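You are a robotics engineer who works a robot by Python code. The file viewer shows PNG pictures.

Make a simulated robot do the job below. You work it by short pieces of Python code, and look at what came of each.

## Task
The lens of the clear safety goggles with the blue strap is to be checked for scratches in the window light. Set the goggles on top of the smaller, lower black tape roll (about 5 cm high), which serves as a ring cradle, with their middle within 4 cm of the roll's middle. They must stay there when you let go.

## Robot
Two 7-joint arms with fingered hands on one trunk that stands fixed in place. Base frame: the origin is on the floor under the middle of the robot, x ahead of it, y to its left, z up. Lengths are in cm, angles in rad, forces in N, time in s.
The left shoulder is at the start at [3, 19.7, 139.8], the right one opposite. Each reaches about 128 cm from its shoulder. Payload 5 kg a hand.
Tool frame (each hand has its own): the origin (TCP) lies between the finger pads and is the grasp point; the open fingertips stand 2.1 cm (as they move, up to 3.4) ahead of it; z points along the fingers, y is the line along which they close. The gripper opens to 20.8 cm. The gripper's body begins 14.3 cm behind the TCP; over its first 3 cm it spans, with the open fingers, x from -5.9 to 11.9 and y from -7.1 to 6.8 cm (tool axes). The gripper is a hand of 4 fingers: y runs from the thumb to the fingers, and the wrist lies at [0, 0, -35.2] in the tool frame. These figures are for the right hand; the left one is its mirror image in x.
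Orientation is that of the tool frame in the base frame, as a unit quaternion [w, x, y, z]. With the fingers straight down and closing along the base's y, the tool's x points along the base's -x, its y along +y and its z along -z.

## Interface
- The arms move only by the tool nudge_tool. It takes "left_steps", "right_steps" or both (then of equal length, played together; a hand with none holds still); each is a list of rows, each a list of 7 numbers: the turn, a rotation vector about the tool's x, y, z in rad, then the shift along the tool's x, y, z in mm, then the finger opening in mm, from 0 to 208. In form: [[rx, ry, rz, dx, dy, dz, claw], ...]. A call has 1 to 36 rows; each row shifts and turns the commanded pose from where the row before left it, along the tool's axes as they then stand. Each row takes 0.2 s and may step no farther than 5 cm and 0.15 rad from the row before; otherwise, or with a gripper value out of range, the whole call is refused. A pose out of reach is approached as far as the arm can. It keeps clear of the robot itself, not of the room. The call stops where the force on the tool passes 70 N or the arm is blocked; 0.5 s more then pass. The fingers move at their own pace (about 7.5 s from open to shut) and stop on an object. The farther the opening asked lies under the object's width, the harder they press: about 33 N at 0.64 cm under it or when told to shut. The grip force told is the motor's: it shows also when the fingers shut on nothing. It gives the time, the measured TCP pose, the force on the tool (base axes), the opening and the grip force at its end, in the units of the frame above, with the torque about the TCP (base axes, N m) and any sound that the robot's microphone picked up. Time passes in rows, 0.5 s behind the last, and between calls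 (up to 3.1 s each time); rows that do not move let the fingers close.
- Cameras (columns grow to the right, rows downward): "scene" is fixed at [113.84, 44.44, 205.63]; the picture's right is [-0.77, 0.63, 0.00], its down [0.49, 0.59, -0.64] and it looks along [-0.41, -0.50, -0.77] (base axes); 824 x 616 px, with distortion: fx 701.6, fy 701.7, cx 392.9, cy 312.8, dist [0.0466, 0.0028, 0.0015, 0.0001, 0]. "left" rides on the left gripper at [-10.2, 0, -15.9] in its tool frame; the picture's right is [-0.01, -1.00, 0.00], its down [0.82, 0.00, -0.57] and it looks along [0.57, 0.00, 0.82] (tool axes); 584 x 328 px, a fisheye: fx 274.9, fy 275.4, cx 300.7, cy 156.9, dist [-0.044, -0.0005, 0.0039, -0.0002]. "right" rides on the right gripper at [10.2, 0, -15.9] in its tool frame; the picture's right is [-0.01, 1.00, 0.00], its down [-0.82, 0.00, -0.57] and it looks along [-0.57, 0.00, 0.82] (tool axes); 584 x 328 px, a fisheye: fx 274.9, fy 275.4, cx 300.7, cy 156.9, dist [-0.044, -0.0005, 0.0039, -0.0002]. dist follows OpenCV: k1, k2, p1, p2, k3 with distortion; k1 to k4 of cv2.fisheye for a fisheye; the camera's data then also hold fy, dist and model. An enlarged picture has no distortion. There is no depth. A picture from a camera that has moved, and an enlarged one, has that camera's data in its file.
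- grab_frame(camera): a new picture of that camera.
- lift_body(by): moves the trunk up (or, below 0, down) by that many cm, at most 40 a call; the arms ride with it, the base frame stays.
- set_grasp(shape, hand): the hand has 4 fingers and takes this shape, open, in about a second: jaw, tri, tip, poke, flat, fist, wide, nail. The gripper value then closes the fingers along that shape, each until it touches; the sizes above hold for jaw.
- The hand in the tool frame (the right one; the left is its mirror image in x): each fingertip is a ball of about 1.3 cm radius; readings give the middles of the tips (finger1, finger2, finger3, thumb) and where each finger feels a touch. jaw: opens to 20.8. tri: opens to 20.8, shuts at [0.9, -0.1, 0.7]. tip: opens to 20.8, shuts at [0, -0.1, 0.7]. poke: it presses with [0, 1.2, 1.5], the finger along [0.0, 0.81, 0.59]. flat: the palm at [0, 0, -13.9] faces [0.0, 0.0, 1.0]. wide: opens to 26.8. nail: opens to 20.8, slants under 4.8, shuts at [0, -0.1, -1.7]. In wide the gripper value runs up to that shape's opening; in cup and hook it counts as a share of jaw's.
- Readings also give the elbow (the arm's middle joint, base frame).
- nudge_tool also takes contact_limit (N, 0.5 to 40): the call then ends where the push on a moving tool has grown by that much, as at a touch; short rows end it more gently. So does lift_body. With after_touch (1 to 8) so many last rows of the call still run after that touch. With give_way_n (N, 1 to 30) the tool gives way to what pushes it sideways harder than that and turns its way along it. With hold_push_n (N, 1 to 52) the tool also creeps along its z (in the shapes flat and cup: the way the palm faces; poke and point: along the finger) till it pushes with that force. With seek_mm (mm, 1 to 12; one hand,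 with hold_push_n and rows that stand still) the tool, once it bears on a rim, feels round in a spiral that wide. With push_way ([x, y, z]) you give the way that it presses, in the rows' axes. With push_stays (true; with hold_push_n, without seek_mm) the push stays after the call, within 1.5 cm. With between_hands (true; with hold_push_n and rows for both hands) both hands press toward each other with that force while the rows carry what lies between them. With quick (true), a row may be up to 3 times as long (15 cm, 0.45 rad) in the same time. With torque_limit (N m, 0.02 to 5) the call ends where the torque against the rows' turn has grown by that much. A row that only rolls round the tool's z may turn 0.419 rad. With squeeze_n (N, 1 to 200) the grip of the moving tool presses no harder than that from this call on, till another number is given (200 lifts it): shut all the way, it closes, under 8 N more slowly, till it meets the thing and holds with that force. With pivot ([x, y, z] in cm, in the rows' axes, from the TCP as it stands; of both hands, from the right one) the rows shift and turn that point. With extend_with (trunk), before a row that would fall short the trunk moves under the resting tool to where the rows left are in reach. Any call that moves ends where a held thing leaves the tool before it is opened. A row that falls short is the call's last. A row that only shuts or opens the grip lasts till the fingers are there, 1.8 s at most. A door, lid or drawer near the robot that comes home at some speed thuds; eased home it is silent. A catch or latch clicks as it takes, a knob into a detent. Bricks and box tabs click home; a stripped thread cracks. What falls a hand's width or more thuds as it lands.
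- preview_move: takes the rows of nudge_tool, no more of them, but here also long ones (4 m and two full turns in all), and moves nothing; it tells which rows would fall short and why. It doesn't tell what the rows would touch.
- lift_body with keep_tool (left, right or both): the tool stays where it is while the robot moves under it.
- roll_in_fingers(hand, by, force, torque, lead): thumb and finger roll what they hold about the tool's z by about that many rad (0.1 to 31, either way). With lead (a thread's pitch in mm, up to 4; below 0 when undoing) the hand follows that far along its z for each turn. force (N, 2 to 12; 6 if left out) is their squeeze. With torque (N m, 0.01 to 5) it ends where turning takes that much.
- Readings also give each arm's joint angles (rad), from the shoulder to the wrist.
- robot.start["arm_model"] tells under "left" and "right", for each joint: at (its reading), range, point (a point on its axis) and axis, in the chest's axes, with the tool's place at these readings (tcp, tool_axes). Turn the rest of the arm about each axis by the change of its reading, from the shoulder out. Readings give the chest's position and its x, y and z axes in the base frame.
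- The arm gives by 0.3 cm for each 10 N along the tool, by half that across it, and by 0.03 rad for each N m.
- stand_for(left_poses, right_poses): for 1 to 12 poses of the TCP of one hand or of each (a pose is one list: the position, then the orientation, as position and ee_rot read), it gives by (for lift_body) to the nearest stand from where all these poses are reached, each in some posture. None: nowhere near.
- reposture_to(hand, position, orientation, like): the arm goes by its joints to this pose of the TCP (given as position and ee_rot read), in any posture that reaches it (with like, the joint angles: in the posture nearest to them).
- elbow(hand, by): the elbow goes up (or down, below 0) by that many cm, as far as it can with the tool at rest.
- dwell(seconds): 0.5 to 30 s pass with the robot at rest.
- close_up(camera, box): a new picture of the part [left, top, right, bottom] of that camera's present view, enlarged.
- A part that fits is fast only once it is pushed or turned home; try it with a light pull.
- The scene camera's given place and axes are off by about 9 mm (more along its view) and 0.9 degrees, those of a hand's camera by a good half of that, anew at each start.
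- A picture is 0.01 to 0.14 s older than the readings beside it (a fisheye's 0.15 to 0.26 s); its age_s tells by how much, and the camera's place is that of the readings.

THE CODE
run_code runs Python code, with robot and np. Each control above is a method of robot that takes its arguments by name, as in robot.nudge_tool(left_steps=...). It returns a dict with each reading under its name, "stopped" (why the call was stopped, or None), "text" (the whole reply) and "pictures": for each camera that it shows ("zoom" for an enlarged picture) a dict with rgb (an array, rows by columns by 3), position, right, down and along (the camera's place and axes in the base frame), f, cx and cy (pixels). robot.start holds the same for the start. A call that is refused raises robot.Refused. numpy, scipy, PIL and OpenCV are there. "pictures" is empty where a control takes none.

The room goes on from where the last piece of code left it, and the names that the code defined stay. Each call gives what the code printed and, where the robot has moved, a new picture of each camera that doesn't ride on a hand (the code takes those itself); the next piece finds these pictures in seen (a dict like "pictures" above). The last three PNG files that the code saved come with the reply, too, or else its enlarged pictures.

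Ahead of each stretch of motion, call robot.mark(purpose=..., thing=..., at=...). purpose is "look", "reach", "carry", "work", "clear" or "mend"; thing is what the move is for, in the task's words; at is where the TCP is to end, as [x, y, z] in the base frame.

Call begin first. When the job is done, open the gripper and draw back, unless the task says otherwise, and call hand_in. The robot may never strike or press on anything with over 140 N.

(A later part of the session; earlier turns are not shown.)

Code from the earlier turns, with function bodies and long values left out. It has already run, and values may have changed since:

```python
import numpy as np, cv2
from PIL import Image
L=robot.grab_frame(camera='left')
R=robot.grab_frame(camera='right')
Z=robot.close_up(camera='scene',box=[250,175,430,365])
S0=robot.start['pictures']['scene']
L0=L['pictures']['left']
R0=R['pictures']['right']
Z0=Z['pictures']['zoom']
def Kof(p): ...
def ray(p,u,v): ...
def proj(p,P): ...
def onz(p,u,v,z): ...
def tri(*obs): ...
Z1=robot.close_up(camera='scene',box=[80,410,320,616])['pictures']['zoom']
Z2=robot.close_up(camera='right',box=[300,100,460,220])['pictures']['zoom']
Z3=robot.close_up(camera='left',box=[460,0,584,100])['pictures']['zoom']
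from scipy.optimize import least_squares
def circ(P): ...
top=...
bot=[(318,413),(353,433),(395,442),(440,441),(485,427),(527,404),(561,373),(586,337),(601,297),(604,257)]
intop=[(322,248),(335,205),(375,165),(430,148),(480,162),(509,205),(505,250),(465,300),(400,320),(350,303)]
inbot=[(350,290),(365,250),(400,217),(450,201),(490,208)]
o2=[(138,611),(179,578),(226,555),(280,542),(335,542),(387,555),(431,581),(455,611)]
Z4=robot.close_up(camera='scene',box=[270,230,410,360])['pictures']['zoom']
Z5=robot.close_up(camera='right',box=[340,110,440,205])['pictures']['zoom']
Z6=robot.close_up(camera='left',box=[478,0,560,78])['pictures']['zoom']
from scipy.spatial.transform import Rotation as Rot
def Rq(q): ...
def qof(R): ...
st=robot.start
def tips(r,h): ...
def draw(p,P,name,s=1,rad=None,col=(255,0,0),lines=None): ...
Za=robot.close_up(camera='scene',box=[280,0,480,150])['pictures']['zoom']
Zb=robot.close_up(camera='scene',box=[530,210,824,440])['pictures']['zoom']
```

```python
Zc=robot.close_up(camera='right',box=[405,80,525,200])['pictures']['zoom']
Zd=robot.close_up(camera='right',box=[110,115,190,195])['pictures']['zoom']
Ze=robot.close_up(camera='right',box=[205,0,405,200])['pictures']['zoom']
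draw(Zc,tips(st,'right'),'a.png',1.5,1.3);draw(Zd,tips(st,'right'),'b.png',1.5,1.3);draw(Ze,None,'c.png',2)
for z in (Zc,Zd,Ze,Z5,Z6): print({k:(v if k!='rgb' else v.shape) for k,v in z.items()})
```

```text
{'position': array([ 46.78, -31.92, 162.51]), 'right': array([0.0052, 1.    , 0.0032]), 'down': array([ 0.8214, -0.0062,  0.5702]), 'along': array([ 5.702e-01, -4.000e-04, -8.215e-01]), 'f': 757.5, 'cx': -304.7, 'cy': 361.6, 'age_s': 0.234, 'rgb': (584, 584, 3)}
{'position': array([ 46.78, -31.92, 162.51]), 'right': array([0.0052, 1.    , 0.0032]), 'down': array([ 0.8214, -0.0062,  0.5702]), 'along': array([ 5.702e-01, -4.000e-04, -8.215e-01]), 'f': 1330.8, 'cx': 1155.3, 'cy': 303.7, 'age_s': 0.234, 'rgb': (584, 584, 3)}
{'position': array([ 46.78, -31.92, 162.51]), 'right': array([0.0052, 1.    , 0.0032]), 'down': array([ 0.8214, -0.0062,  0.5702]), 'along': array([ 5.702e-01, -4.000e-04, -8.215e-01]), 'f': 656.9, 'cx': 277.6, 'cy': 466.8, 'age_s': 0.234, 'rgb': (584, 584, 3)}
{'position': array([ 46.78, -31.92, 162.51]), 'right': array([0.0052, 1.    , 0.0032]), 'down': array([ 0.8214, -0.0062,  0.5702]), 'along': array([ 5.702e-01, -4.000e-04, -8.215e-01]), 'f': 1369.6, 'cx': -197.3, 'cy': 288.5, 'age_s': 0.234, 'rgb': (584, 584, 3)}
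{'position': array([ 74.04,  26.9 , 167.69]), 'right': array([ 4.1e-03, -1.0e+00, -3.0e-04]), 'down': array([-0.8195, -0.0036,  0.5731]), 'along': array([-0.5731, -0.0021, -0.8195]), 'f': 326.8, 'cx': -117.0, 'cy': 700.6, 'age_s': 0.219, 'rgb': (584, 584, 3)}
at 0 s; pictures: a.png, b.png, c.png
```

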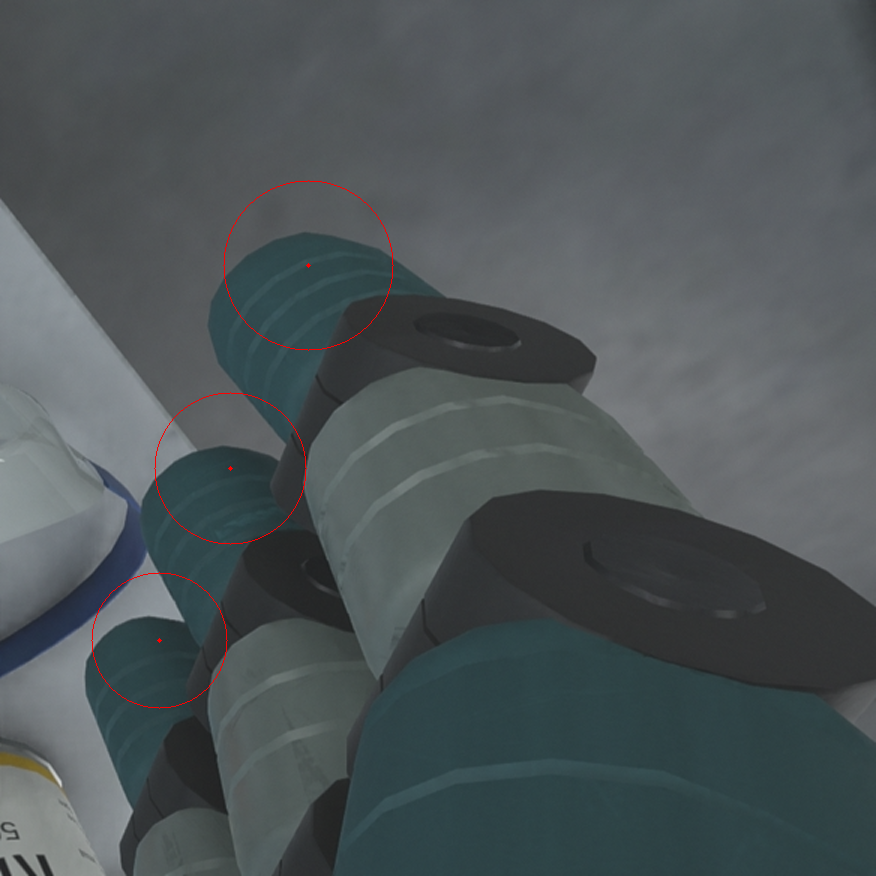

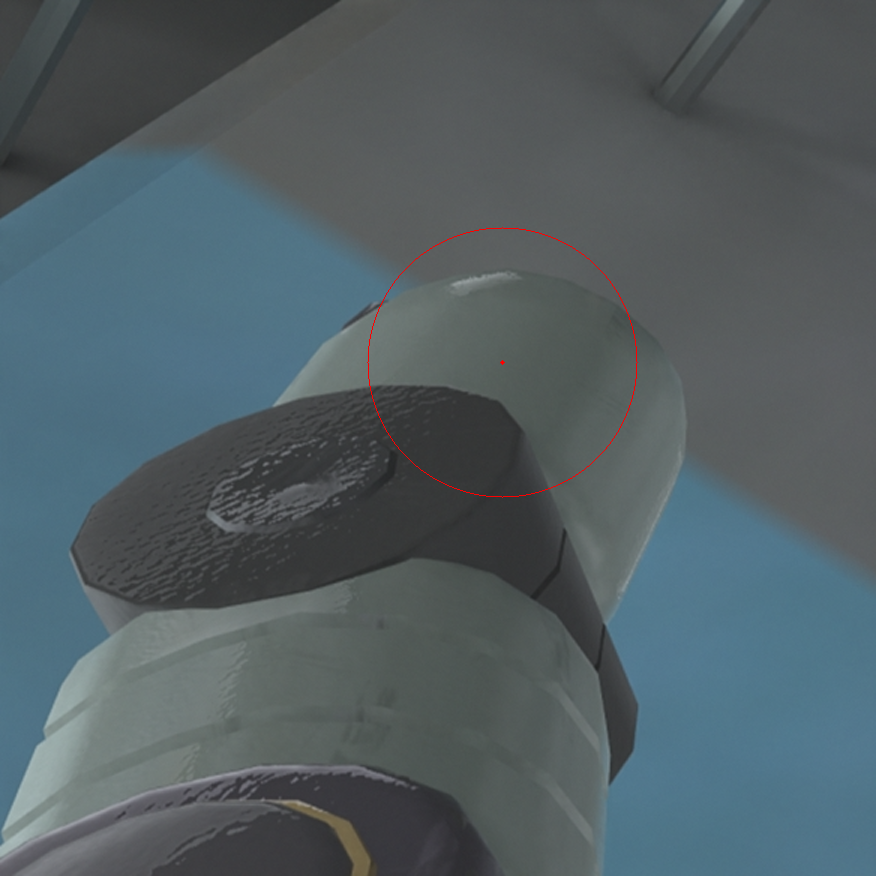

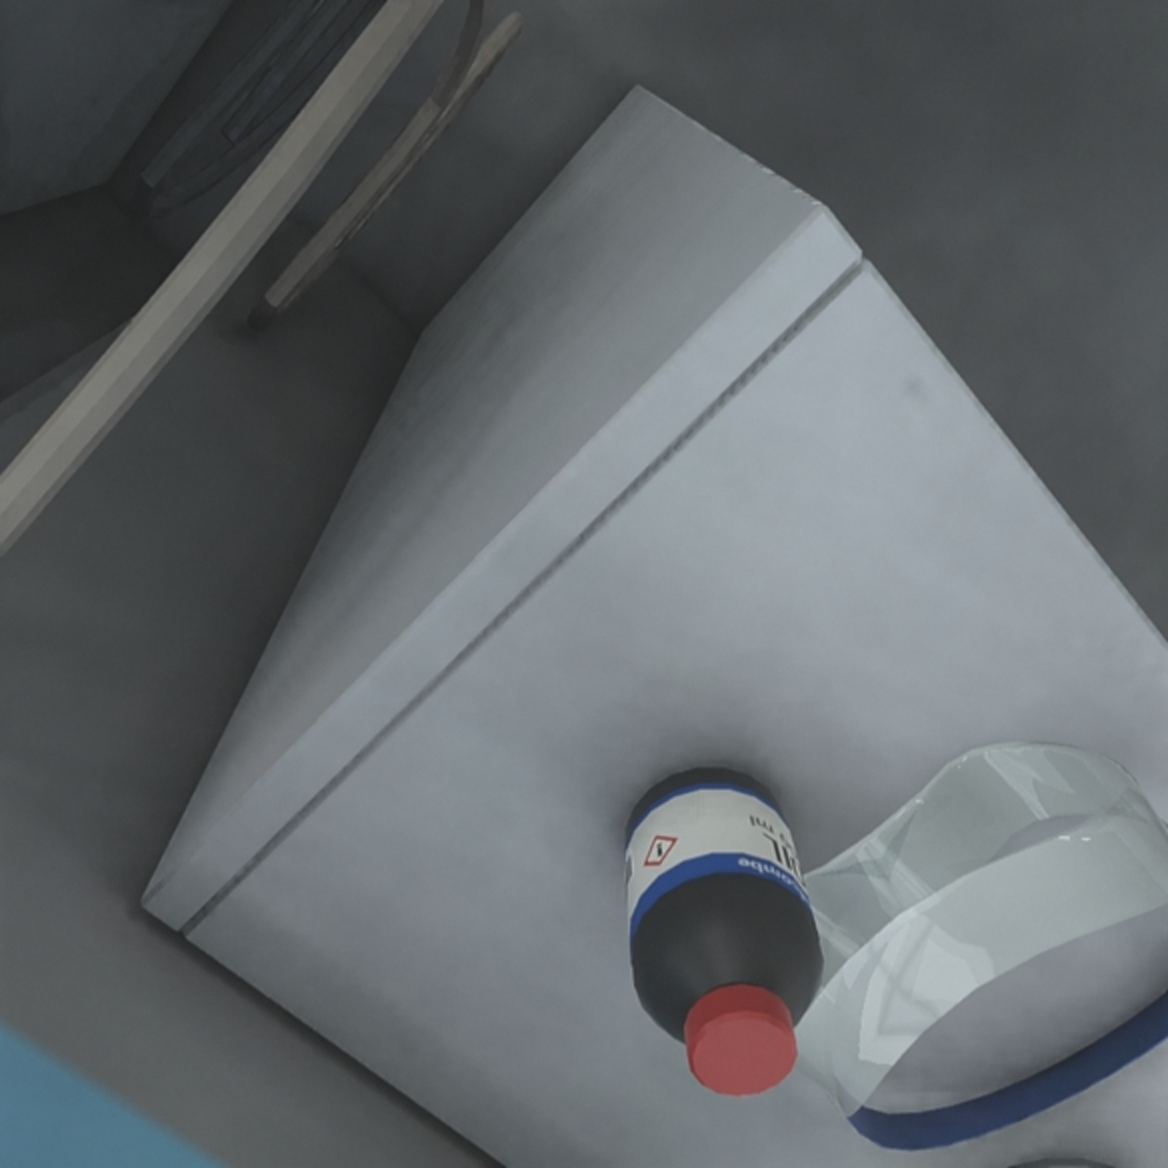

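```python
def s(p,u,v,k): return (p,(u+.5)/k-.5,(v+.5)/k-.5)
def fix(p,c):
    q=dict(p); A=np.stack([p['right'],p['down'],p['along']],1)
    q['position']=p['position']+A@c[:3]; B=A@Rot.from_rotvec(c[3:]).as_matrix()
    q['right'],q['down'],q['along']=B.T; return q
F={ # name:(onbench,[(cam,obs)])
'st1':(1,[('s',s(Z4,1066,718,1.5)),('r',s(Z5,1122,318,2)),('l',s(Z6,278,1042,2))]),
'st2':(1,[('s',s(Z4,1126,37,1.5)),('r',s(Ze,914,387,2))]),
'st3':(1,[('r',(Z2,183,514)),('l',s(Z6,620,708,2))]),
'g1':(1,[('s',(Z0,671,148)),('r',s(Ze,862,261,2))]),
'g2':(1,[('s',(Z0,73,99)),('r',s(Ze,184,933,2)),('l',s(Z6,1006,951,2))]),
'c1':(1,[('s',(Z0,674,125)),('r',s(Ze,824,207,2)),('l',s(L0,1011,257,2))]),
'c2':(1,[('s',(Z0,80,79)),('r',s(Ze,142,904,2)),('l',s(Z6,1006,973,2))]),
'cap':(0,[('s',(Z0,327,75)),('r',s(Ze,742,1053,2)),('l',s(Z6,908,1056,2))]),
'sA':(0,[('s',s(Z4,948,452,1.5)),('r',s(Z5,962,440,2)),('l',s(Z6,384,1054,2))]),
'sB':(0,[('s',s(Z4,242,391,1.5)),('r',s(Z5,214,961,2)),('l',s(Z6,755,810,2))]),
}
names=list(F)
X0=np.array([tri(*[o for c,o in F[n][1]])[0] for n in names])
tipobs=[('s','right',3,s(Za,221,258,1.5)),('s','right',0,s(Za,931,628,1.5)),('s','right',1,s(Za,808,686,1.5)),('s','right',2,s(Za,682,745,1.5)),
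('s','left',3,s(Zb,240,142,1.5)),('s','left',0,s(Zb,920,808,1.5)),
('r','right',0,s(Zc,318,322,1.5)),('r','right',1,s(Zc,236,522,1.5)),('r','right',2,s(Zc,163,686,1.5)),('r','right',3,s(Zd,505,425,1.5))]
def res(x):
    C={'s':x[:6],'r':x[6:12],'l':x[12:18]};zb=x[18];oz,oy,tz,ty=x[19:23];X=x[23:].reshape(-1,3);r=[]
    r+=list(C['s']/[.5,.5,.8,.009,.009,.009]);r+=list(C['r']/[.3,.3,.4,.005,.005,.005]);r+=list(C['l']/[.3,.3,.4,.005,.005,.005])
    r+=[oz/1,oy/.4,tz/1,ty/.4]
    def e(c,o,P,sg):
        O,d=ray(fix(o[0],C[c]),o[1],o[2]);v=P-O;return list((v-d*(v@d))/sg)
    for n,P in zip(names,X):
        if F[n][0]: r.append((P[2]-zb)/.1)
        for c,o in F[n][1]: r+=e(c,o,P,.1)
    for c,h,i,o in tipobs:
        t=np.array(st[h+'_fingertips'][i])+([0,ty,tz] if i==3 else [0,oy,oz])
        r+=e(c,o,np.array(st[h+'_position'])+Rq(st[h+'_ee_rot'])@t,.15)
    return np.array(r)
sol=least_squares(res,np.r_[np.zeros(18),121,0,0,0,0,X0.ravel()],x_scale='jac');x=sol.x
np.set_printoptions(suppress=True,precision=3,linewidth=150)
print(sol.cost,x[:6],x[6:12],x[12:18],x[18:23],sep='\n');print(dict(zip(names,x[23:].reshape(-1,3).round(2).tolist())))
print(np.sqrt(np.diag(np.linalg.inv(sol.jac.T@sol.jac)))[:29])
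CS,CR,CL=x[:6],x[6:12],x[12:18];ZB=x[18]
```

```text
1324.7933177532568
[ 0.067  0.833  1.843  0.     0.011 -0.009]
[ 0.407  0.307  1.671  0.065 -0.01  -0.027]
[ 0.535  1.166 -0.9    0.026 -0.026 -0.006]
[119.129   0.607  -0.214   0.466   0.34 ]
{'st1': [68.7, -6.29, 118.76], 'st2': [54.11, -21.53, 119.06], 'st3': [87.13, -19.08, 119.71], 'g1': [50.69, -23.44, 119.05], 'g2': [74.02, -46.51, 119.24], 'c1': [49.41, -24.57, 118.91], 'c2': [72.84, -47.86, 119.17], 'cap': [69.66, -26.96, 132.21], 'sA': [68.5, -10.7, 122.77], 'sB': [79.34, -21.57, 123.62]}
[0.318 0.314 0.328 0.003 0.003 0.003 0.198 0.17  0.224 0.004 0.004 0.003 0.219 0.218 0.272 0.003 0.003 0.003 0.329 0.269 0.184 0.287 0.204 0.128
 0.214 0.329 0.133 0.219 0.335]
at 0 s; pictures: none, as the robot has not moved
```

```python
for n in names: print(n,tri(*[o for c,o in F[n][1]]), tri(*[o for c,o in F[n][1]][:2]))
for z,q in ((Ze,s(Ze,742,1053,2)),(Ze,s(Ze,142,904,2)),(Ze,s(Ze,824,207,2)),(Z5,s(Z5,214,961,2))):
    o,d=ray(*q); print(proj(R0,o+40*d)*2)
o,d=ray(*s(Z6,908,1056,2));print(proj(L0,o+40*d)*2)
```

```text
st1 (array([ 69.88,  -5.83, 121.09]), [0.67, 0.33, 0.89]) (array([ 70.29,  -6.  , 121.36]), [0.24, 0.24])
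st2 (array([ 55.78, -21.34, 121.46]), [0.13, 0.13]) (array([ 55.78, -21.34, 121.46]), [0.13, 0.13])
st3 (array([ 86.89, -18.13, 123.81]), [4.75, 4.75]) (array([ 86.89, -18.13, 123.81]), [4.75, 4.75])
g1 (array([ 52.36, -23.23, 121.42]), [0.03, 0.03]) (array([ 52.36, -23.23, 121.42]), [0.03, 0.03])
g2 (array([ 74.94, -46.42, 121.28]), [0.94, 0.42, 1.03]) (array([ 75.46, -46.45, 121.56]), [0.49, 0.49])
c1 (array([ 50.62, -24.27, 120.89]), [0.61, 0.44, 0.92]) (array([ 51.04, -24.47, 121.46]), [0.06, 0.06])
c2 (array([ 73.76, -47.83, 121.11]), [0.88, 0.39, 0.94]) (array([ 74.22, -47.85, 121.39]), [0.47, 0.47])
cap (array([ 70.56, -26.86, 133.76]), [0.68, 0.3, 0.79]) (array([ 70.89, -26.93, 134.1 ]), [0.32, 0.32])
sA (array([ 69.62, -10.17, 125.12]), [0.86, 0.5, 1.22]) (array([ 69.93, -10.59, 125.76]), [0.17, 0.17])
sB (array([ 80.33, -21.2 , 125.75]), [0.69, 0.4, 0.91]) (array([ 80.79, -21.23, 126.07]), [0.27, 0.27])
[[678.511 363.082]]
[[434.362 301.617]]
[[701.578  41.824]]
[[720.385 388.947]]
[[1138.566  150.857]]
at 0 s; pictures: none, as the robot has not moved
```

```python
del F['st3']; F['sA']=(0,F['sA'][1][:2]); names=list(F)
X0=np.array([tri(*[o for c,o in F[n][1]])[0] for n in names])
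sol=least_squares(res,np.r_[np.zeros(18),121,0,0,0,0,X0.ravel()],x_scale='jac');x=sol.x
print(sol.cost,x[:6],x[6:12],x[12:18],x[18:23],sep='\n');print(dict(zip(names,x[23:].reshape(-1,3).round(2).tolist())))
print(np.sqrt(np.diag(np.linalg.inv(sol.jac.T@sol.jac)))[:29])
CS,CR,CL=x[:6],x[6:12],x[12:18];ZB=x[18]
PT=dict(zip(names,x[23:].reshape(-1,3)))
z0,z1,z4,s0=[fix(p,CS) for p in (Z0,Z1,Z4,S0)]; z2,z5,ze,r0=[fix(p,CR) for p in (Z2,Z5,Ze,R0)]; z6,l0=[fix(p,CL) for p in (Z6,L0)]
print('bot',circ([onz(z1,*q,ZB) for q in bot]),circ([onz(z1,*q,ZB) for q in inbot]))
for h in (4.4,4.7,5): print('top',h,circ([onz(z1,*q,ZB+h) for q in top]),circ([onz(z1,*q,ZB+h) for q in intop]))
```

```text
14.002653832599538
[ 0.596 -0.061  0.297 -0.006  0.002 -0.008]
[-0.027 -0.475 -0.312  0.007 -0.004 -0.003]
[-0.056 -0.112 -0.358  0.     0.001 -0.008]
[120.182  -0.369  -0.051  -0.126  -0.188]
{'st1': [69.65, -5.67, 120.26], 'st2': [55.05, -21.18, 120.19], 'g1': [51.58, -23.12, 120.16], 'g2': [74.97, -46.72, 120.23], 'c1': [50.26, -24.36, 120.11], 'c2': [73.78, -48.09, 120.14], 'cap': [70.56, -26.76, 133.12], 'sA': [69.38, -10.27, 124.79], 'sB': [80.32, -21.05, 125.03]}
[0.319 0.318 0.331 0.003 0.003 0.003 0.2   0.173 0.228 0.004 0.004 0.003 0.224 0.221 0.275 0.004 0.003 0.003 0.326 0.268 0.186 0.287 0.205 0.131
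 0.215 0.327 0.134 0.22  0.332]
bot (array([106.67,   0.19]), np.float64(7.04), np.float64(0.02)) (array([106.68,   0.4 ]), np.float64(3.84), np.float64(0.0))
top 4.4 (array([106.61,   0.08]), np.float64(6.99), np.float64(0.06)) (array([106.65,   0.07]), np.float64(3.81), np.float64(0.02))
top 4.7 (array([106.63,   0.24]), np.float64(6.96), np.float64(0.06)) (array([106.67,   0.24]), np.float64(3.79), np.float64(0.02))
top 5 (array([106.66,   0.41]), np.float64(6.93), np.float64(0.06)) (array([106.7 ,   0.41]), np.float64(3.78), np.float64(0.02))
at 0 s; pictures: none, as the robot has not moved
```

```python
GO=(PT['sA']+PT['sB'])/2;GO[2]=ZB
U=PT['sB']-PT['sA'];U[2]=0;U/=np.linalg.norm(U);V=np.cross([0,0,1],U);GB=np.stack([U,V,[0,0,1]],1)
def g(P): return (np.array(P)-GO)@GB
def w(P): return np.array(P)@GB.T+GO
def curve(pa,A,ka,pb,B,kb):
    out=[];rb=[ray(*s(pb,*q,kb))[1] for q in B];ob=pb['position']
    for q in A:
        o,d=ray(*s(pa,*q,ka));n=np.cross(d,ob-o);e=[r@n for r in rb]
        for i in range(len(B)-1):
            if e[i]*e[i+1]<0:
                t=e[i]/(e[i]-e[i+1]);r=rb[i]*(1-t)+rb[i+1]*t
                l=np.linalg.lstsq(np.c_[d,-r],ob-o,rcond=None)[0];P=o+l[0]*d
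                if -1<P[2]-ZB<10: out.append(P)
    return np.array(out)
C={}
C['strap top']=curve(z4,[(212,445),(199,514),(254,652),(297,694),(357,735),(430,764),(480,777),(560,789),(620,792),(700,787),(757,772),(820,738),(869,700),(911,650)],1.5,z5,[(214,961),(240,996),(287,1023),(350,1031),(420,1021),(500,997),(600,958),(700,912),(800,857),(900,792),(985,718),(1045,640),(1062,600)],2)
C['strap bot']=curve(z4,[(265,724),(327,779),(415,822),(480,835),(550,846),(630,853),(700,849),(768,831),(835,795),(895,738),(935,680),(953,615)],1.5,z5,[(245,936),(303,952),(367,949),(440,935),(520,912),(600,879),(700,828),(780,775),(860,715),(925,655),(975,595),(1007,535),(1015,485)],2)
C['top rear']=curve(z4,[(248,365),(275,310),(330,270),(400,235),(470,215),(540,207),(610,208),(690,222),(770,250),(840,295),(900,345),(935,400)],1.5,z5,[(245,936),(300,860),(375,780),(485,690),(615,620),(750,565),(890,510),(958,472)],2)
C['top front']=curve(z4,[(290,225),(340,170),(420,115),(480,92),(560,82),(640,83),(740,100),(830,140),(900,195),(950,270),(970,340)],1.5,z5,[(105,775),(160,692),(215,632),(315,545),(410,485),(500,432),(600,392),(660,374),(740,340),(780,320)],2)
C['bot rear']=curve(z4,[(250,400),(262,445),(290,464),(340,469),(400,461),(450,446),(490,425),(527,396),(625,375),(720,410),(770,455),(815,487),(870,508),(920,520),(943,512)],1.5,z6,[(755,818),(705,826),(660,850),(620,880),(585,915),(570,950),(565,968),(535,998),(480,1018),(430,1033),(400,1045)],2)
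C['bot front']=curve(z4,[(330,290),(350,312),(390,322),(440,321),(480,314),(520,295),(565,260),(650,240),(740,275),(795,330),(840,352),(900,365)],1.5,z5,[(125,455),(180,430),(265,370),(365,285),(420,225),(480,192),(560,178),(640,180),(720,195),(780,225),(825,275)],2)
for k in C: print(k,g(C[k]).round(1).tolist())
print(U,V,GO,'bottle',g(PT['cap']),'can',g(tri((s0,249,325),(r0,410,268))[0]),'roll',g([106.65,.2,124.85]))
for q in [(197,343),(237,203),(95,340),(177,347),(75,615),(421,213),(372,612)]: print(q,g(onz(s0,*q,ZB)))
```

```text
strap top [[8.1, 2.9, 4.0], [6.5, 5.8, 3.0], [5.5, 6.5, 2.7], [4.1, 7.3, 2.4], [2.4, 7.8, 2.3], [1.3, 8.0, 2.2], [-0.4, 8.1, 2.2], [-1.6, 8.1, 2.3], [-3.3, 7.8, 2.4], [-4.5, 7.4, 2.5], [-5.7, 6.6, 2.8], [-6.6, 5.8, 3.2]]
strap bot [[6.5, 5.9, 0.7], [5.0, 7.0, 0.4], [2.9, 7.8, 0.2], [1.5, 8.0, 0.2], [-0.0, 8.1, 0.2], [-1.7, 8.1, 0.1], [-3.2, 7.8, 0.2], [-4.6, 7.3, 0.3], [-6.0, 6.5, 0.7], [-7.1, 5.2, 1.2]]
top rear [[5.9, -1.8, 6.9], [4.5, -2.7, 7.3], [3.0, -3.2, 7.5], [1.5, -3.5, 7.5], [0.0, -3.7, 7.5], [-1.7, -3.4, 7.5], [-3.6, -2.9, 7.4], [-5.2, -2.1, 7.1], [-6.5, -1.2, 6.5]]
top front [[4.7, -6.6, 7.0], [3.5, -7.2, 7.2], [1.7, -7.6, 7.4], [-0.0, -7.7, 7.4], [-2.3, -7.4, 7.3], [-4.4, -6.7, 7.1], [-6.1, -5.7, 6.6]]
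bot rear [[7.7, -0.5, 3.9], [7.7, -0.9, 2.0], [7.3, -1.2, 1.0], [6.2, -1.5, 0.7], [4.4, -0.1, 2.7], [2.7, 1.9, 5.8], [3.9, -2.7, 0.4], [1.3, 3.9, 8.9], [3.0, -2.7, 1.2], [2.2, -3.3, 1.6], [-0.6, -0.8, 5.4], [-0.0, -3.8, 2.0], [-2.3, -2.6, 2.5], [-3.4, -2.6, 1.0], [-4.4, -2.6, 0.1]]
bot front [[3.0, -7.1, 0.7], [1.9, -7.5, 1.7], [-0.0, -7.7, 2.3], [-2.1, -7.4, 1.7], [-3.4, -6.9, 0.5], [-4.5, -6.5, 0.3], [-6.0, -5.7, 0.9]]
[ 0.713 -0.702  0.   ] [ 0.702  0.713 -0.   ] [ 74.851 -15.658 120.182] bottle [  4.73  -10.928  12.943] can [ 8.4   15.941 14.908] roll [11.537 33.608  4.668]
(197, 343) [20.237  8.753  0.   ]
(237, 203) [ 21.728 -22.785   0.   ]
(95, 340) [35.549  9.709  0.   ]
(177, 347) [22.996  9.786  0.   ]
(75, 615) [23.15  48.083  0.   ]
(421, 213) [-11.411 -23.654   0.   ]
(372, 612) [-10.62   44.717   0.   ]
at 0 s; pictures: none, as the robot has not moved
```

```python
za,zb=fix(Za,CS),fix(Zb,CS)
def onx(o3,xx):
    o,d=ray(*o3);return o+d*(xx-o[0])/d[0]
def tl(P,h,r=st): return (P-np.array(r[h+'_position']))@Rq(r[h+'_ee_rot'])
for q in [(865,196),(946,551),(927,745)]: print('L f1',tl(onx(s(zb,*q,1.5),63.81+5.2),'left'))
for q in [(565,378),(622,622)]: print('R f3',tl(onx(s(za,*q,1.5),56.91+5.2),'right'))
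print('L pip',tl(tri(s(zb,946,551,1.5),s(l0,172,289,2))[0],'left'),'dip',tl(tri(s(zb,927,745,1.5),s(l0,232,199,2))[0],'left'))
print('L th ip',tl(tri(s(zb,238,95,1.5),s(l0,938,303,2))[0],'left'),'mcp',tl(tri((s0,596,207),s(l0,962,408,2))[0],'left'))
Zf=robot.close_up(camera='scene',box=[530,30,824,300])['pictures']['zoom'];zf=fix(Zf,CS)
def lw(P): return np.array(st['left_position'])+np.array(P,float)@Rq(st['left_ee_rot']).T
draw(zf,lw([[-10.2,0,-15.9],[0,0,-13.9],[0,0,-22.1],[0,0,-35.2]]),'a.png',1.5,lines=[lw([[-6,-7,-14.3],[-6,7,-14.3],[6,7,-14.3],[6,-7,-14.3],[-6,-7,-14.3]])])
def Rtool(az,th,camup=True):
    a=np.radians(az);t=np.radians(th);v=np.array([np.cos(a),np.sin(a),0]);k=np.array([0,0,1.])
    z=v*np.sin(t)-k*np.cos(t);xx=(v*np.cos(t)+k*np.sin(t))*(1 if camup else -1)
    return np.stack([xx,np.cross(z,xx),z],1)
RC=np.array([106.65,.2,ZB+4.65])
for up in (True,False):
  for th in (15,18,20,22,25,30):
    az=11;v=np.array([np.cos(np.radians(az)),np.sin(np.radians(az)),0])
    r=robot.stand_for(right_poses=[list(RC-3.2*v+[0,0,4.5])+qof(Rtool(az,th,up)),list(w([0,-1.7,4.5]))+qof(Rtool(45.4,th,up))])
    print(up,th,r['text'])
```

```text
L f1 [ -5.171   4.605 -14.467]
L f1 [-5.184  9.345 -7.923]
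L f1 [-5.194 11.156 -2.87 ]
R f3 [-5.202  9.312 -8.107]
R f3 [-5.216 11.214 -3.115]
L pip [-5.663  9.45  -8.471] dip [-5.593 11.22  -3.331]
L th ip [ -1.774 -11.54   -2.854] mcp [-1.744 -9.59  -7.874]
True 15 by: None
True 18 by: None
True 20 by: None
True 22 by: None
True 25 by: 20.0
True 30 by: 10.0
False 15 by: None
False 18 by: None
False 20 by: None
False 22 by: None
False 25 by: 20.0
False 30 by: 10.0
at 0 s; pictures: scene, a.png
```

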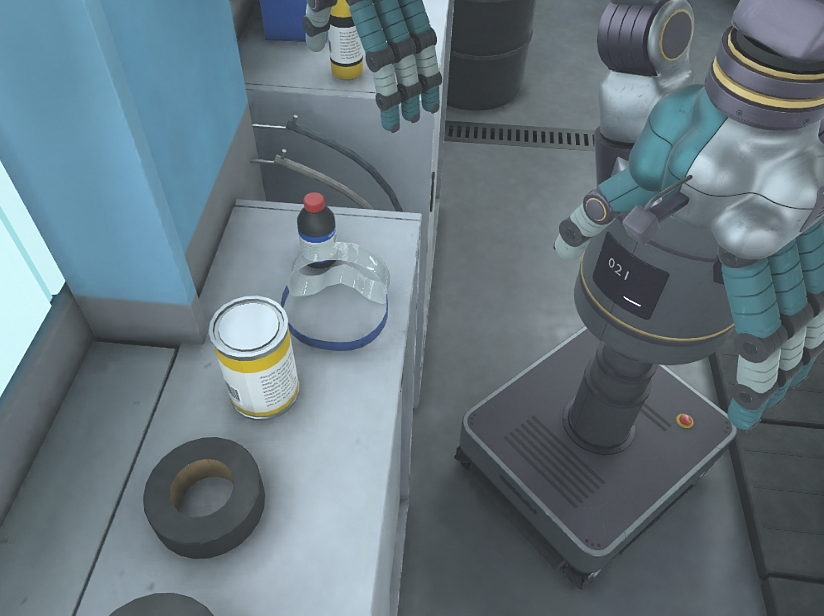

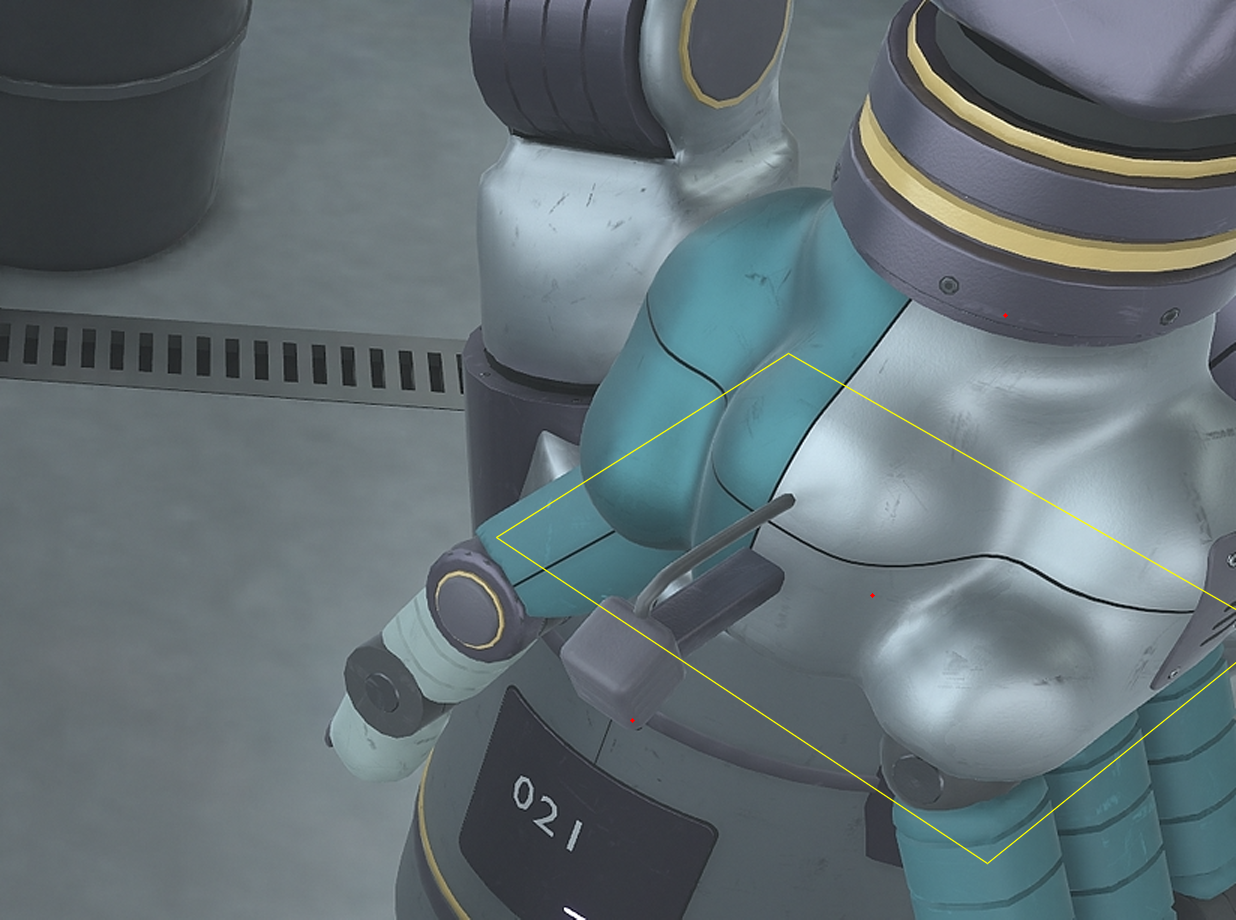

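```python
for q in [(970,340),(960,400),(948,452),(275,290),(246,370)]: print(q,g(onz(*s(z4,*q,1.5),ZB+4.3)))
CAN=tri((s0,249,325),(r0,410,268))[0];BOT=PT['cap']
def dcyl(P,c,r,zt):
    a=np.linalg.norm(P[:,:2]-c[:2],axis=1)-r;b=P[:,2]-zt
    return np.where((a>0)&(b>0),np.hypot(a,b),np.maximum(a,b))
def hand(gap):
    k=(20.8-gap)/2;out={}
    def chain(pts,r): return np.vstack([np.c_[np.linspace(a,b,8),np.full(8,r)] for a,b in zip(pts,pts[1:])])
    out['thumb']=chain([[0,-4.7,-14.5],[0,-9.6+.4*k,-7.9+.25*k],[0,-11.5+.75*k,-2.9+.3*k],[0,-11.9+k,.6+.3*k]],1.8)
    out['fing']=np.vstack([chain([[a,4.6,-14.5],[a,9.3-.4*k,-8+.25*k],[a,11.2-.75*k,-3+.3*k],[a,11.7-k,.8+.3*k]],1.65) for a in(-3.7,0,3.7)])
    out['palm']=np.array([[a,b,-13.9,0] for a in np.linspace(-6,6,13) for b in np.linspace(-7,7,15)])
    out['cam']=np.array([[10.6,0,-16.6,1.9],[8,0,-16.8,1.2],[6,0,-16.8,1.2]])
    return out
def clear(P,Rm,gap):
    o={}
    for n,H in hand(gap).items():
        W=P+H[:,:3]@Rm.T
        o[n]=round(float(min((np.minimum(np.minimum(dcyl(W,BOT,1.6,BOT[2]),dcyl(W,BOT,2.8,ZB+10.5)),dcyl(W,CAN,5.1,CAN[2]))-H[:,3]))),1)
    return o
for th in (26,28,30):
    Rg=Rtool(45.4,th,False);Pg=w([0,-1.3,4.2])-1.4*Rg[:,2]
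    print(th,'pick',clear(Pg,Rg,19),clear(Pg,Rg,15.3))
    for az in (10,20,30,45):
        Rp=Rtool(az,th,False);v=np.array([np.cos(np.radians(az)),np.sin(np.radians(az)),0]);Pp=RC-2.9*v+[0,0,4.2]-1.4*Rp[:,2]
        print('   ',az,clear(Pp,Rp,19),clear(Pp,Rp,15.3),robot.stand_for(right_poses=[list(Pp)+qof(Rp),list(Pp+[0,0,12])+qof(Rp)])['text'])
from scipy.interpolate import BPoly
def rows_from(poses,P0,Rm0,gaps):
    rows=[];P,Rm=P0,Rm0
    for (Q,Rn),gp in zip(poses,gaps):
        rows.append([*Rot.from_matrix(Rm.T@Rn).as_rotvec(),*(Rm.T@(Q-P)*10),float(gp)]);P,Rm=Q,Rn
    return [[float(a) for a in r] for r in rows]
def bez(ctrl,Ra,Rb,n,rot_end=1.):
    B=BPoly(np.array(ctrl,float)[:,None,:],[0,1]);tt=np.linspace(0,1,400);PP=B(tt);sl=np.r_[0,np.cumsum(np.linalg.norm(np.diff(PP,axis=0),axis=1))]
    rv=Rot.from_matrix(Ra.T@Rb).as_rotvec();out=[]
    for i in range(1,n+1):
        e=.5-.5*np.cos(np.pi*i/n)
        out.append((B(np.interp(e*sl[-1],sl,tt)),Ra@Rot.from_rotvec(rv*min(1,e/rot_end)).as_matrix()))
    return out
Pc=np.array(st['right_position']);Rc=Rq(st['right_ee_rot'])
TH=28;Rg=Rtool(45.4,TH,False);Pg=w([0,-1.3,4.2])-1.4*Rg[:,2];Ppre=Pg+[0,0,7]
path=bez([Pc,Pg+[0,0,21]-8*V,Pg+[0,0,17],Ppre],Rc,Rg,14,.9)
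print([min(clear(P,Rm,20).values()) for P,Rm in path])
rows=rows_from(path,Pc,Rc,np.linspace(205,190,14))
print(robot.preview_move(right_steps=rows+rows_from([(Pg,Rg)],Ppre,Rg,[190]))['text'])
```

```text
(970, 340) [-7.824 -3.573  4.3  ]
(960, 400) [-7.784 -1.79   4.3  ]
(948, 452) [-7.678 -0.267  4.3  ]
(275, 290) [ 7.679 -3.473  4.3  ]
(246, 370) [ 7.86  -1.053  4.3  ]
26 pick {'thumb': 2.2, 'fing': 7.0, 'palm': 2.5, 'cam': 5.5} {'thumb': 2.0, 'fing': 7.0, 'palm': 2.5, 'cam': 5.5}
    10 {'thumb': 3.0, 'fing': 8.4, 'palm': 5.1, 'cam': 4.7} {'thumb': 3.0, 'fing': 8.3, 'palm': 5.1, 'cam': 4.7} by: 20.0
    20 {'thumb': 4.5, 'fing': 6.6, 'palm': 5.1, 'cam': 3.6} {'thumb': 4.3, 'fing': 6.4, 'palm': 5.1, 'cam': 3.6} by: None
    30 {'thumb': 5.9, 'fing': 4.7, 'palm': 5.1, 'cam': 3.6} {'thumb': 5.7, 'fing': 4.5, 'palm': 5.1, 'cam': 3.6} by: None
    45 {'thumb': 8.0, 'fing': 2.1, 'palm': 5.1, 'cam': 3.6} {'thumb': 7.9, 'fing': 1.8, 'palm': 5.1, 'cam': 3.6} by: None
28 pick {'thumb': 1.8, 'fing': 6.9, 'palm': 2.3, 'cam': 5.3} {'thumb': 1.6, 'fing': 6.9, 'palm': 2.3, 'cam': 5.3}
    10 {'thumb': 2.7, 'fing': 8.1, 'palm': 4.6, 'cam': 4.3} {'thumb': 2.6, 'fing': 8.0, 'palm': 4.6, 'cam': 4.3} by: 20.0
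    20 {'thumb': 4.1, 'fing': 6.2, 'palm': 4.6, 'cam': 3.0} {'thumb': 4.0, 'fing': 6.0, 'palm': 4.6, 'cam': 3.0} by: 20.0
    30 {'thumb': 5.6, 'fing': 4.4, 'palm': 4.6, 'cam': 3.0} {'thumb': 5.3, 'fing': 4.1, 'palm': 4.6, 'cam': 3.0} by: None
    45 {'thumb': 7.7, 'fing': 1.8, 'palm': 4.6, 'cam': 3.0} {'thumb': 7.5, 'fing': 1.5, 'palm': 4.6, 'cam': 3.0} by: None
30 pick {'thumb': 1.4, 'fing': 6.8, 'palm': 2.2, 'cam': 5.3} {'thumb': 1.3, 'fing': 6.8, 'palm': 2.2, 'cam': 5.3}
    10 {'thumb': 2.4, 'fing': 7.8, 'palm': 4.2, 'cam': 3.9} {'thumb': 2.3, 'fing': 7.8, 'palm': 4.2, 'cam': 3.9} by: 20.0
    20 {'thumb': 3.8, 'fing': 5.8, 'palm': 4.2, 'cam': 2.4} {'thumb': 3.6, 'fing': 5.7, 'palm': 4.2, 'cam': 2.4} by: 20.0
    30 {'thumb': 5.2, 'fing': 4.0, 'palm': 4.2, 'cam': 2.3} {'thumb': 5.0, 'fing': 3.8, 'palm': 4.2, 'cam': 2.3} by: 20.0
    45 {'thumb': 7.3, 'fing': 1.4, 'palm': 4.2, 'cam': 2.3} {'thumb': 7.1, 'fing': 1.1, 'palm': 4.2, 'cam': 2.3} by: None
[14.7, 14.9, 15.2, 15.6, 13.6, 11.2, 9.2, 7.9, 7.4, 7.5, 7.7, 7.1, 6.5, 6.3]
every row is in reach
right fingertips at the last pose, as now bent (base frame): [[63.2, -11.1, 123.2], [65.4, -8.8, 125.0], [67.7, -6.4, 126.7], [82.1, -25.4, 125.3]]
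at 0 s; pictures: scene
```

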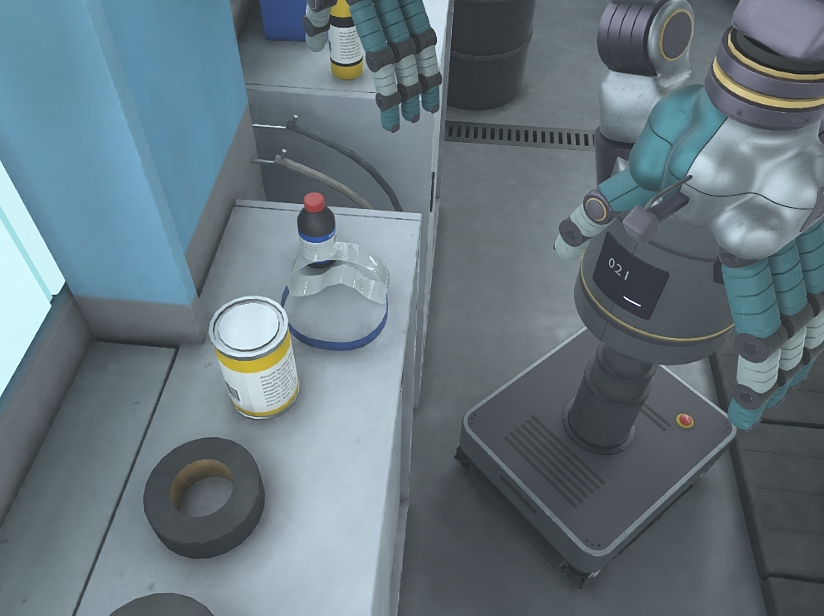

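```python
TH=29;Rg=Rtool(45.4,TH,False);Pg=w([0,-1.3,4.2])-1.4*Rg[:,2];Ppre=Pg+[0,0,6]
path=bez([Pc,Pg+[0,0,20]-8*V,Pg+[0,0,15],Ppre],Rc,Rg,14,.9)
rows=rows_from(path,Pc,Rc,np.linspace(205,186,14))
robot.mark(purpose='reach',thing='clear safety goggles with the blue strap',at=Pg.tolist())
r1=robot.nudge_tool(right_steps=rows);print(r1['text']);print(Ppre,qof(Rg))
R1=robot.grab_frame(camera='right')['pictures']['right'];rr1=fix(R1,CR)
ML=[C[k] for k in ('strap top','strap bot','top rear','top front','bot front')]
draw(rr1,np.vstack([tips(r1,'right'),PT['sA'],PT['sB'],BOT]),'a.png',2,lines=ML)
Z7=robot.close_up(camera='scene',box=[220,130,480,370])['pictures']['zoom'];z7=fix(Z7,CS)
draw(z7,tips(r1,'right'),'b.png',1.5,1.3)
```

```text
t: 4.1
left_position: [63.73, 26.82, 151.64]
left_ee_rot: [-0.002, 0.0, 1.0, 0.0]
left_contact_force: [-0.3, -0.3, -0.1]
left_moment: [-0.03, -0.01, 0.02]
left_finger_gap: 20.76
left_finger_force: 0.2
left_shape: jaw
left_fingertips: [[-3.72, 11.69, 0.84], [0.01, 11.7, 0.75], [3.7, 11.65, 0.75], [0.03, -12.01, 0.61]]
left_joint angles: [-0.182, 0.264, -0.033, 1.361, -0.337, 1.571, 1.73]
left_elbow: [19.36, 32.64, 183.05]
right_position: [73.27, -17.3, 132.0]
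right_ee_rot: [0.231, -0.372, 0.894, 0.098]
right_contact_force: [-0.5, -0.3, 0.3]
right_moment: [0.02, -0.01, 0.01]
right_finger_gap: 18.6
right_finger_force: 0.0
right_shape: jaw
right_fingertips: [[3.73, 10.54, 0.93], [0.07, 10.45, 0.85], [-3.67, 10.55, 0.92], [0.04, -10.91, 0.63]]
right_joint angles: [0.243, 0.302, 0.267, 1.826, -0.082, 0.675, -2.368]
right_elbow: [20.74, -38.03, 180.46]
right joints allow a turn about the tool's z of: [6.283, -1.396]
trunk travel left (down, up): [-25.1, 23.9]
chest position: [0.49, 0.03, 139.73]
chest axes: [[1.0, 0.0, -0.0034], [0.0, 1.0, 0.0001], [0.0034, -0.0001, 1.0]]
[ 73.463 -17.068 131.607] [np.float64(0.23098509057843164), np.float64(-0.3736140242839433), np.float64(0.8931530744659926), np.float64(0.09662315644179634)]
at 4 s; pictures: scene, a.png, b.png
```

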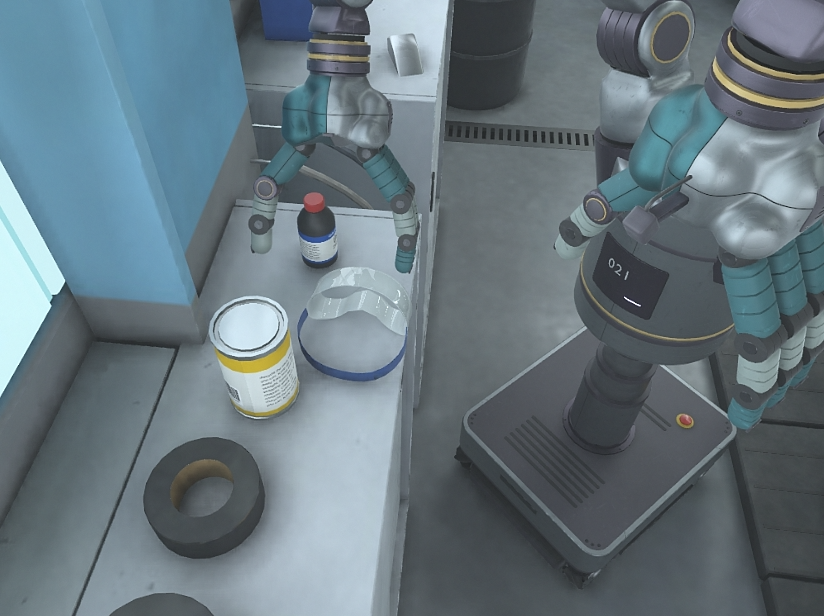

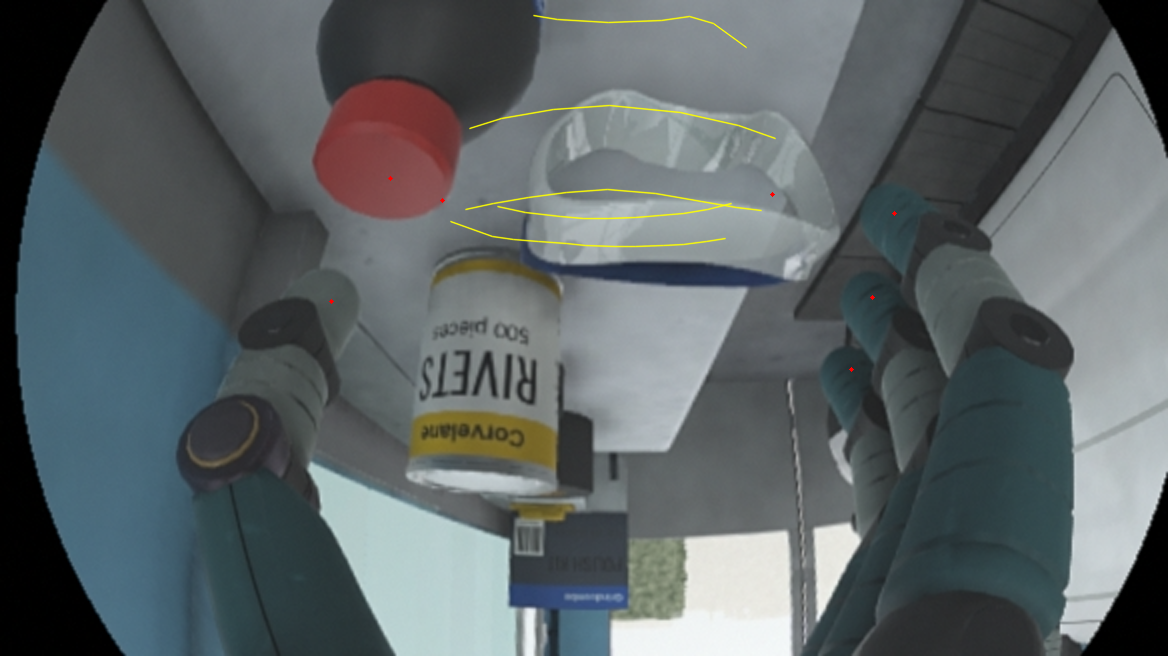

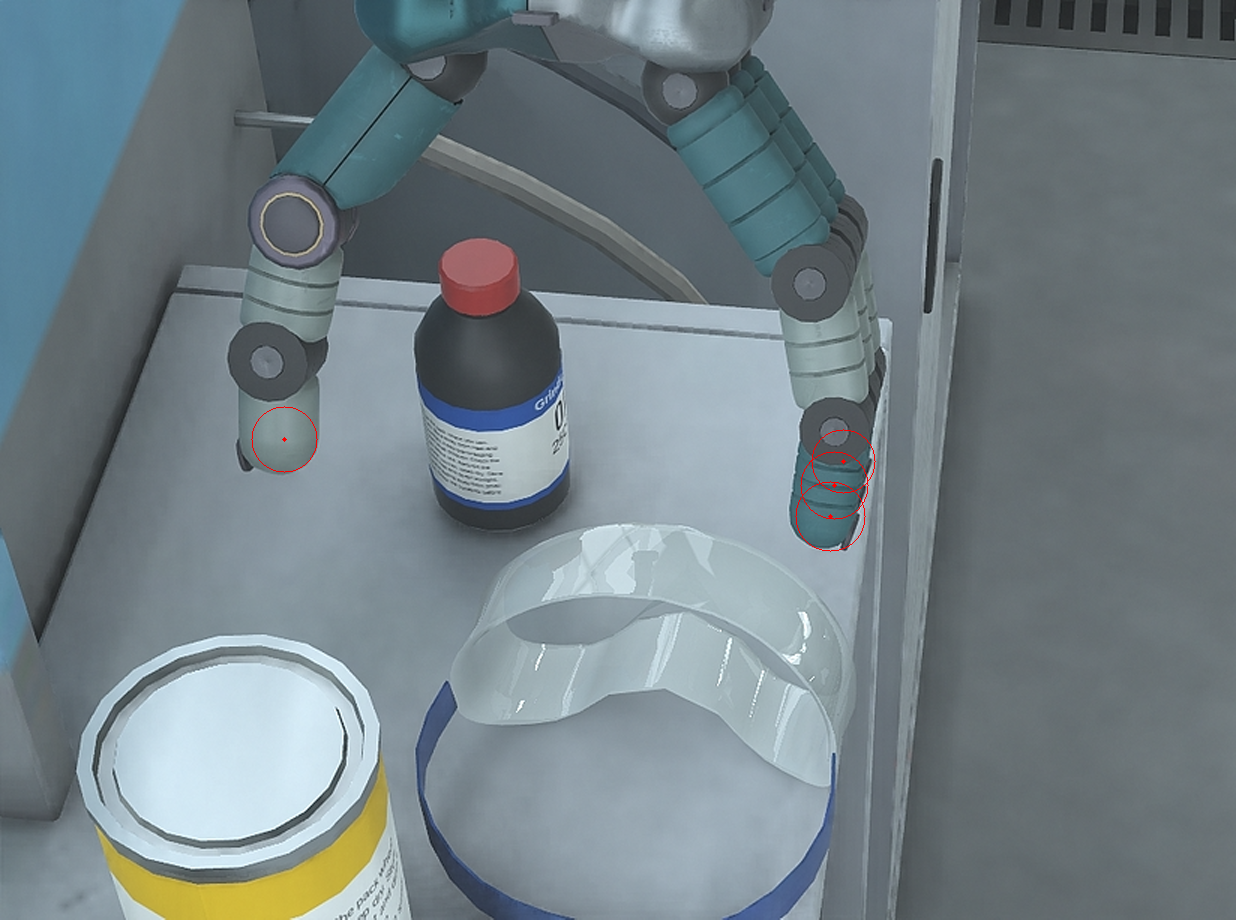

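```python
Z8=robot.close_up(camera='scene',box=[285,258,425,388])['pictures']['zoom'];z8=fix(Z8,CS)
Z9=robot.close_up(camera='right',box=[250,30,430,160])['pictures']['zoom'];z9=fix(Z9,CR)
Z10=robot.close_up(camera='right',box=[190,110,400,320])['pictures']['zoom'];z10=fix(Z10,CR)
draw(z8,None,'a.png',1.5);draw(z9,None,'b.png',2);draw(z10,None,'c.png',2)
r=robot.grab_frame(camera='scene');print(r['text'])
d=np.abs(r['pictures']['scene']['rgb'].astype(int)-seen['scene']['rgb']).max(2);print(d[260:390,285:425].max())
```

```text
taken
5
at 4 s; pictures: a.png, b.png, c.png
```

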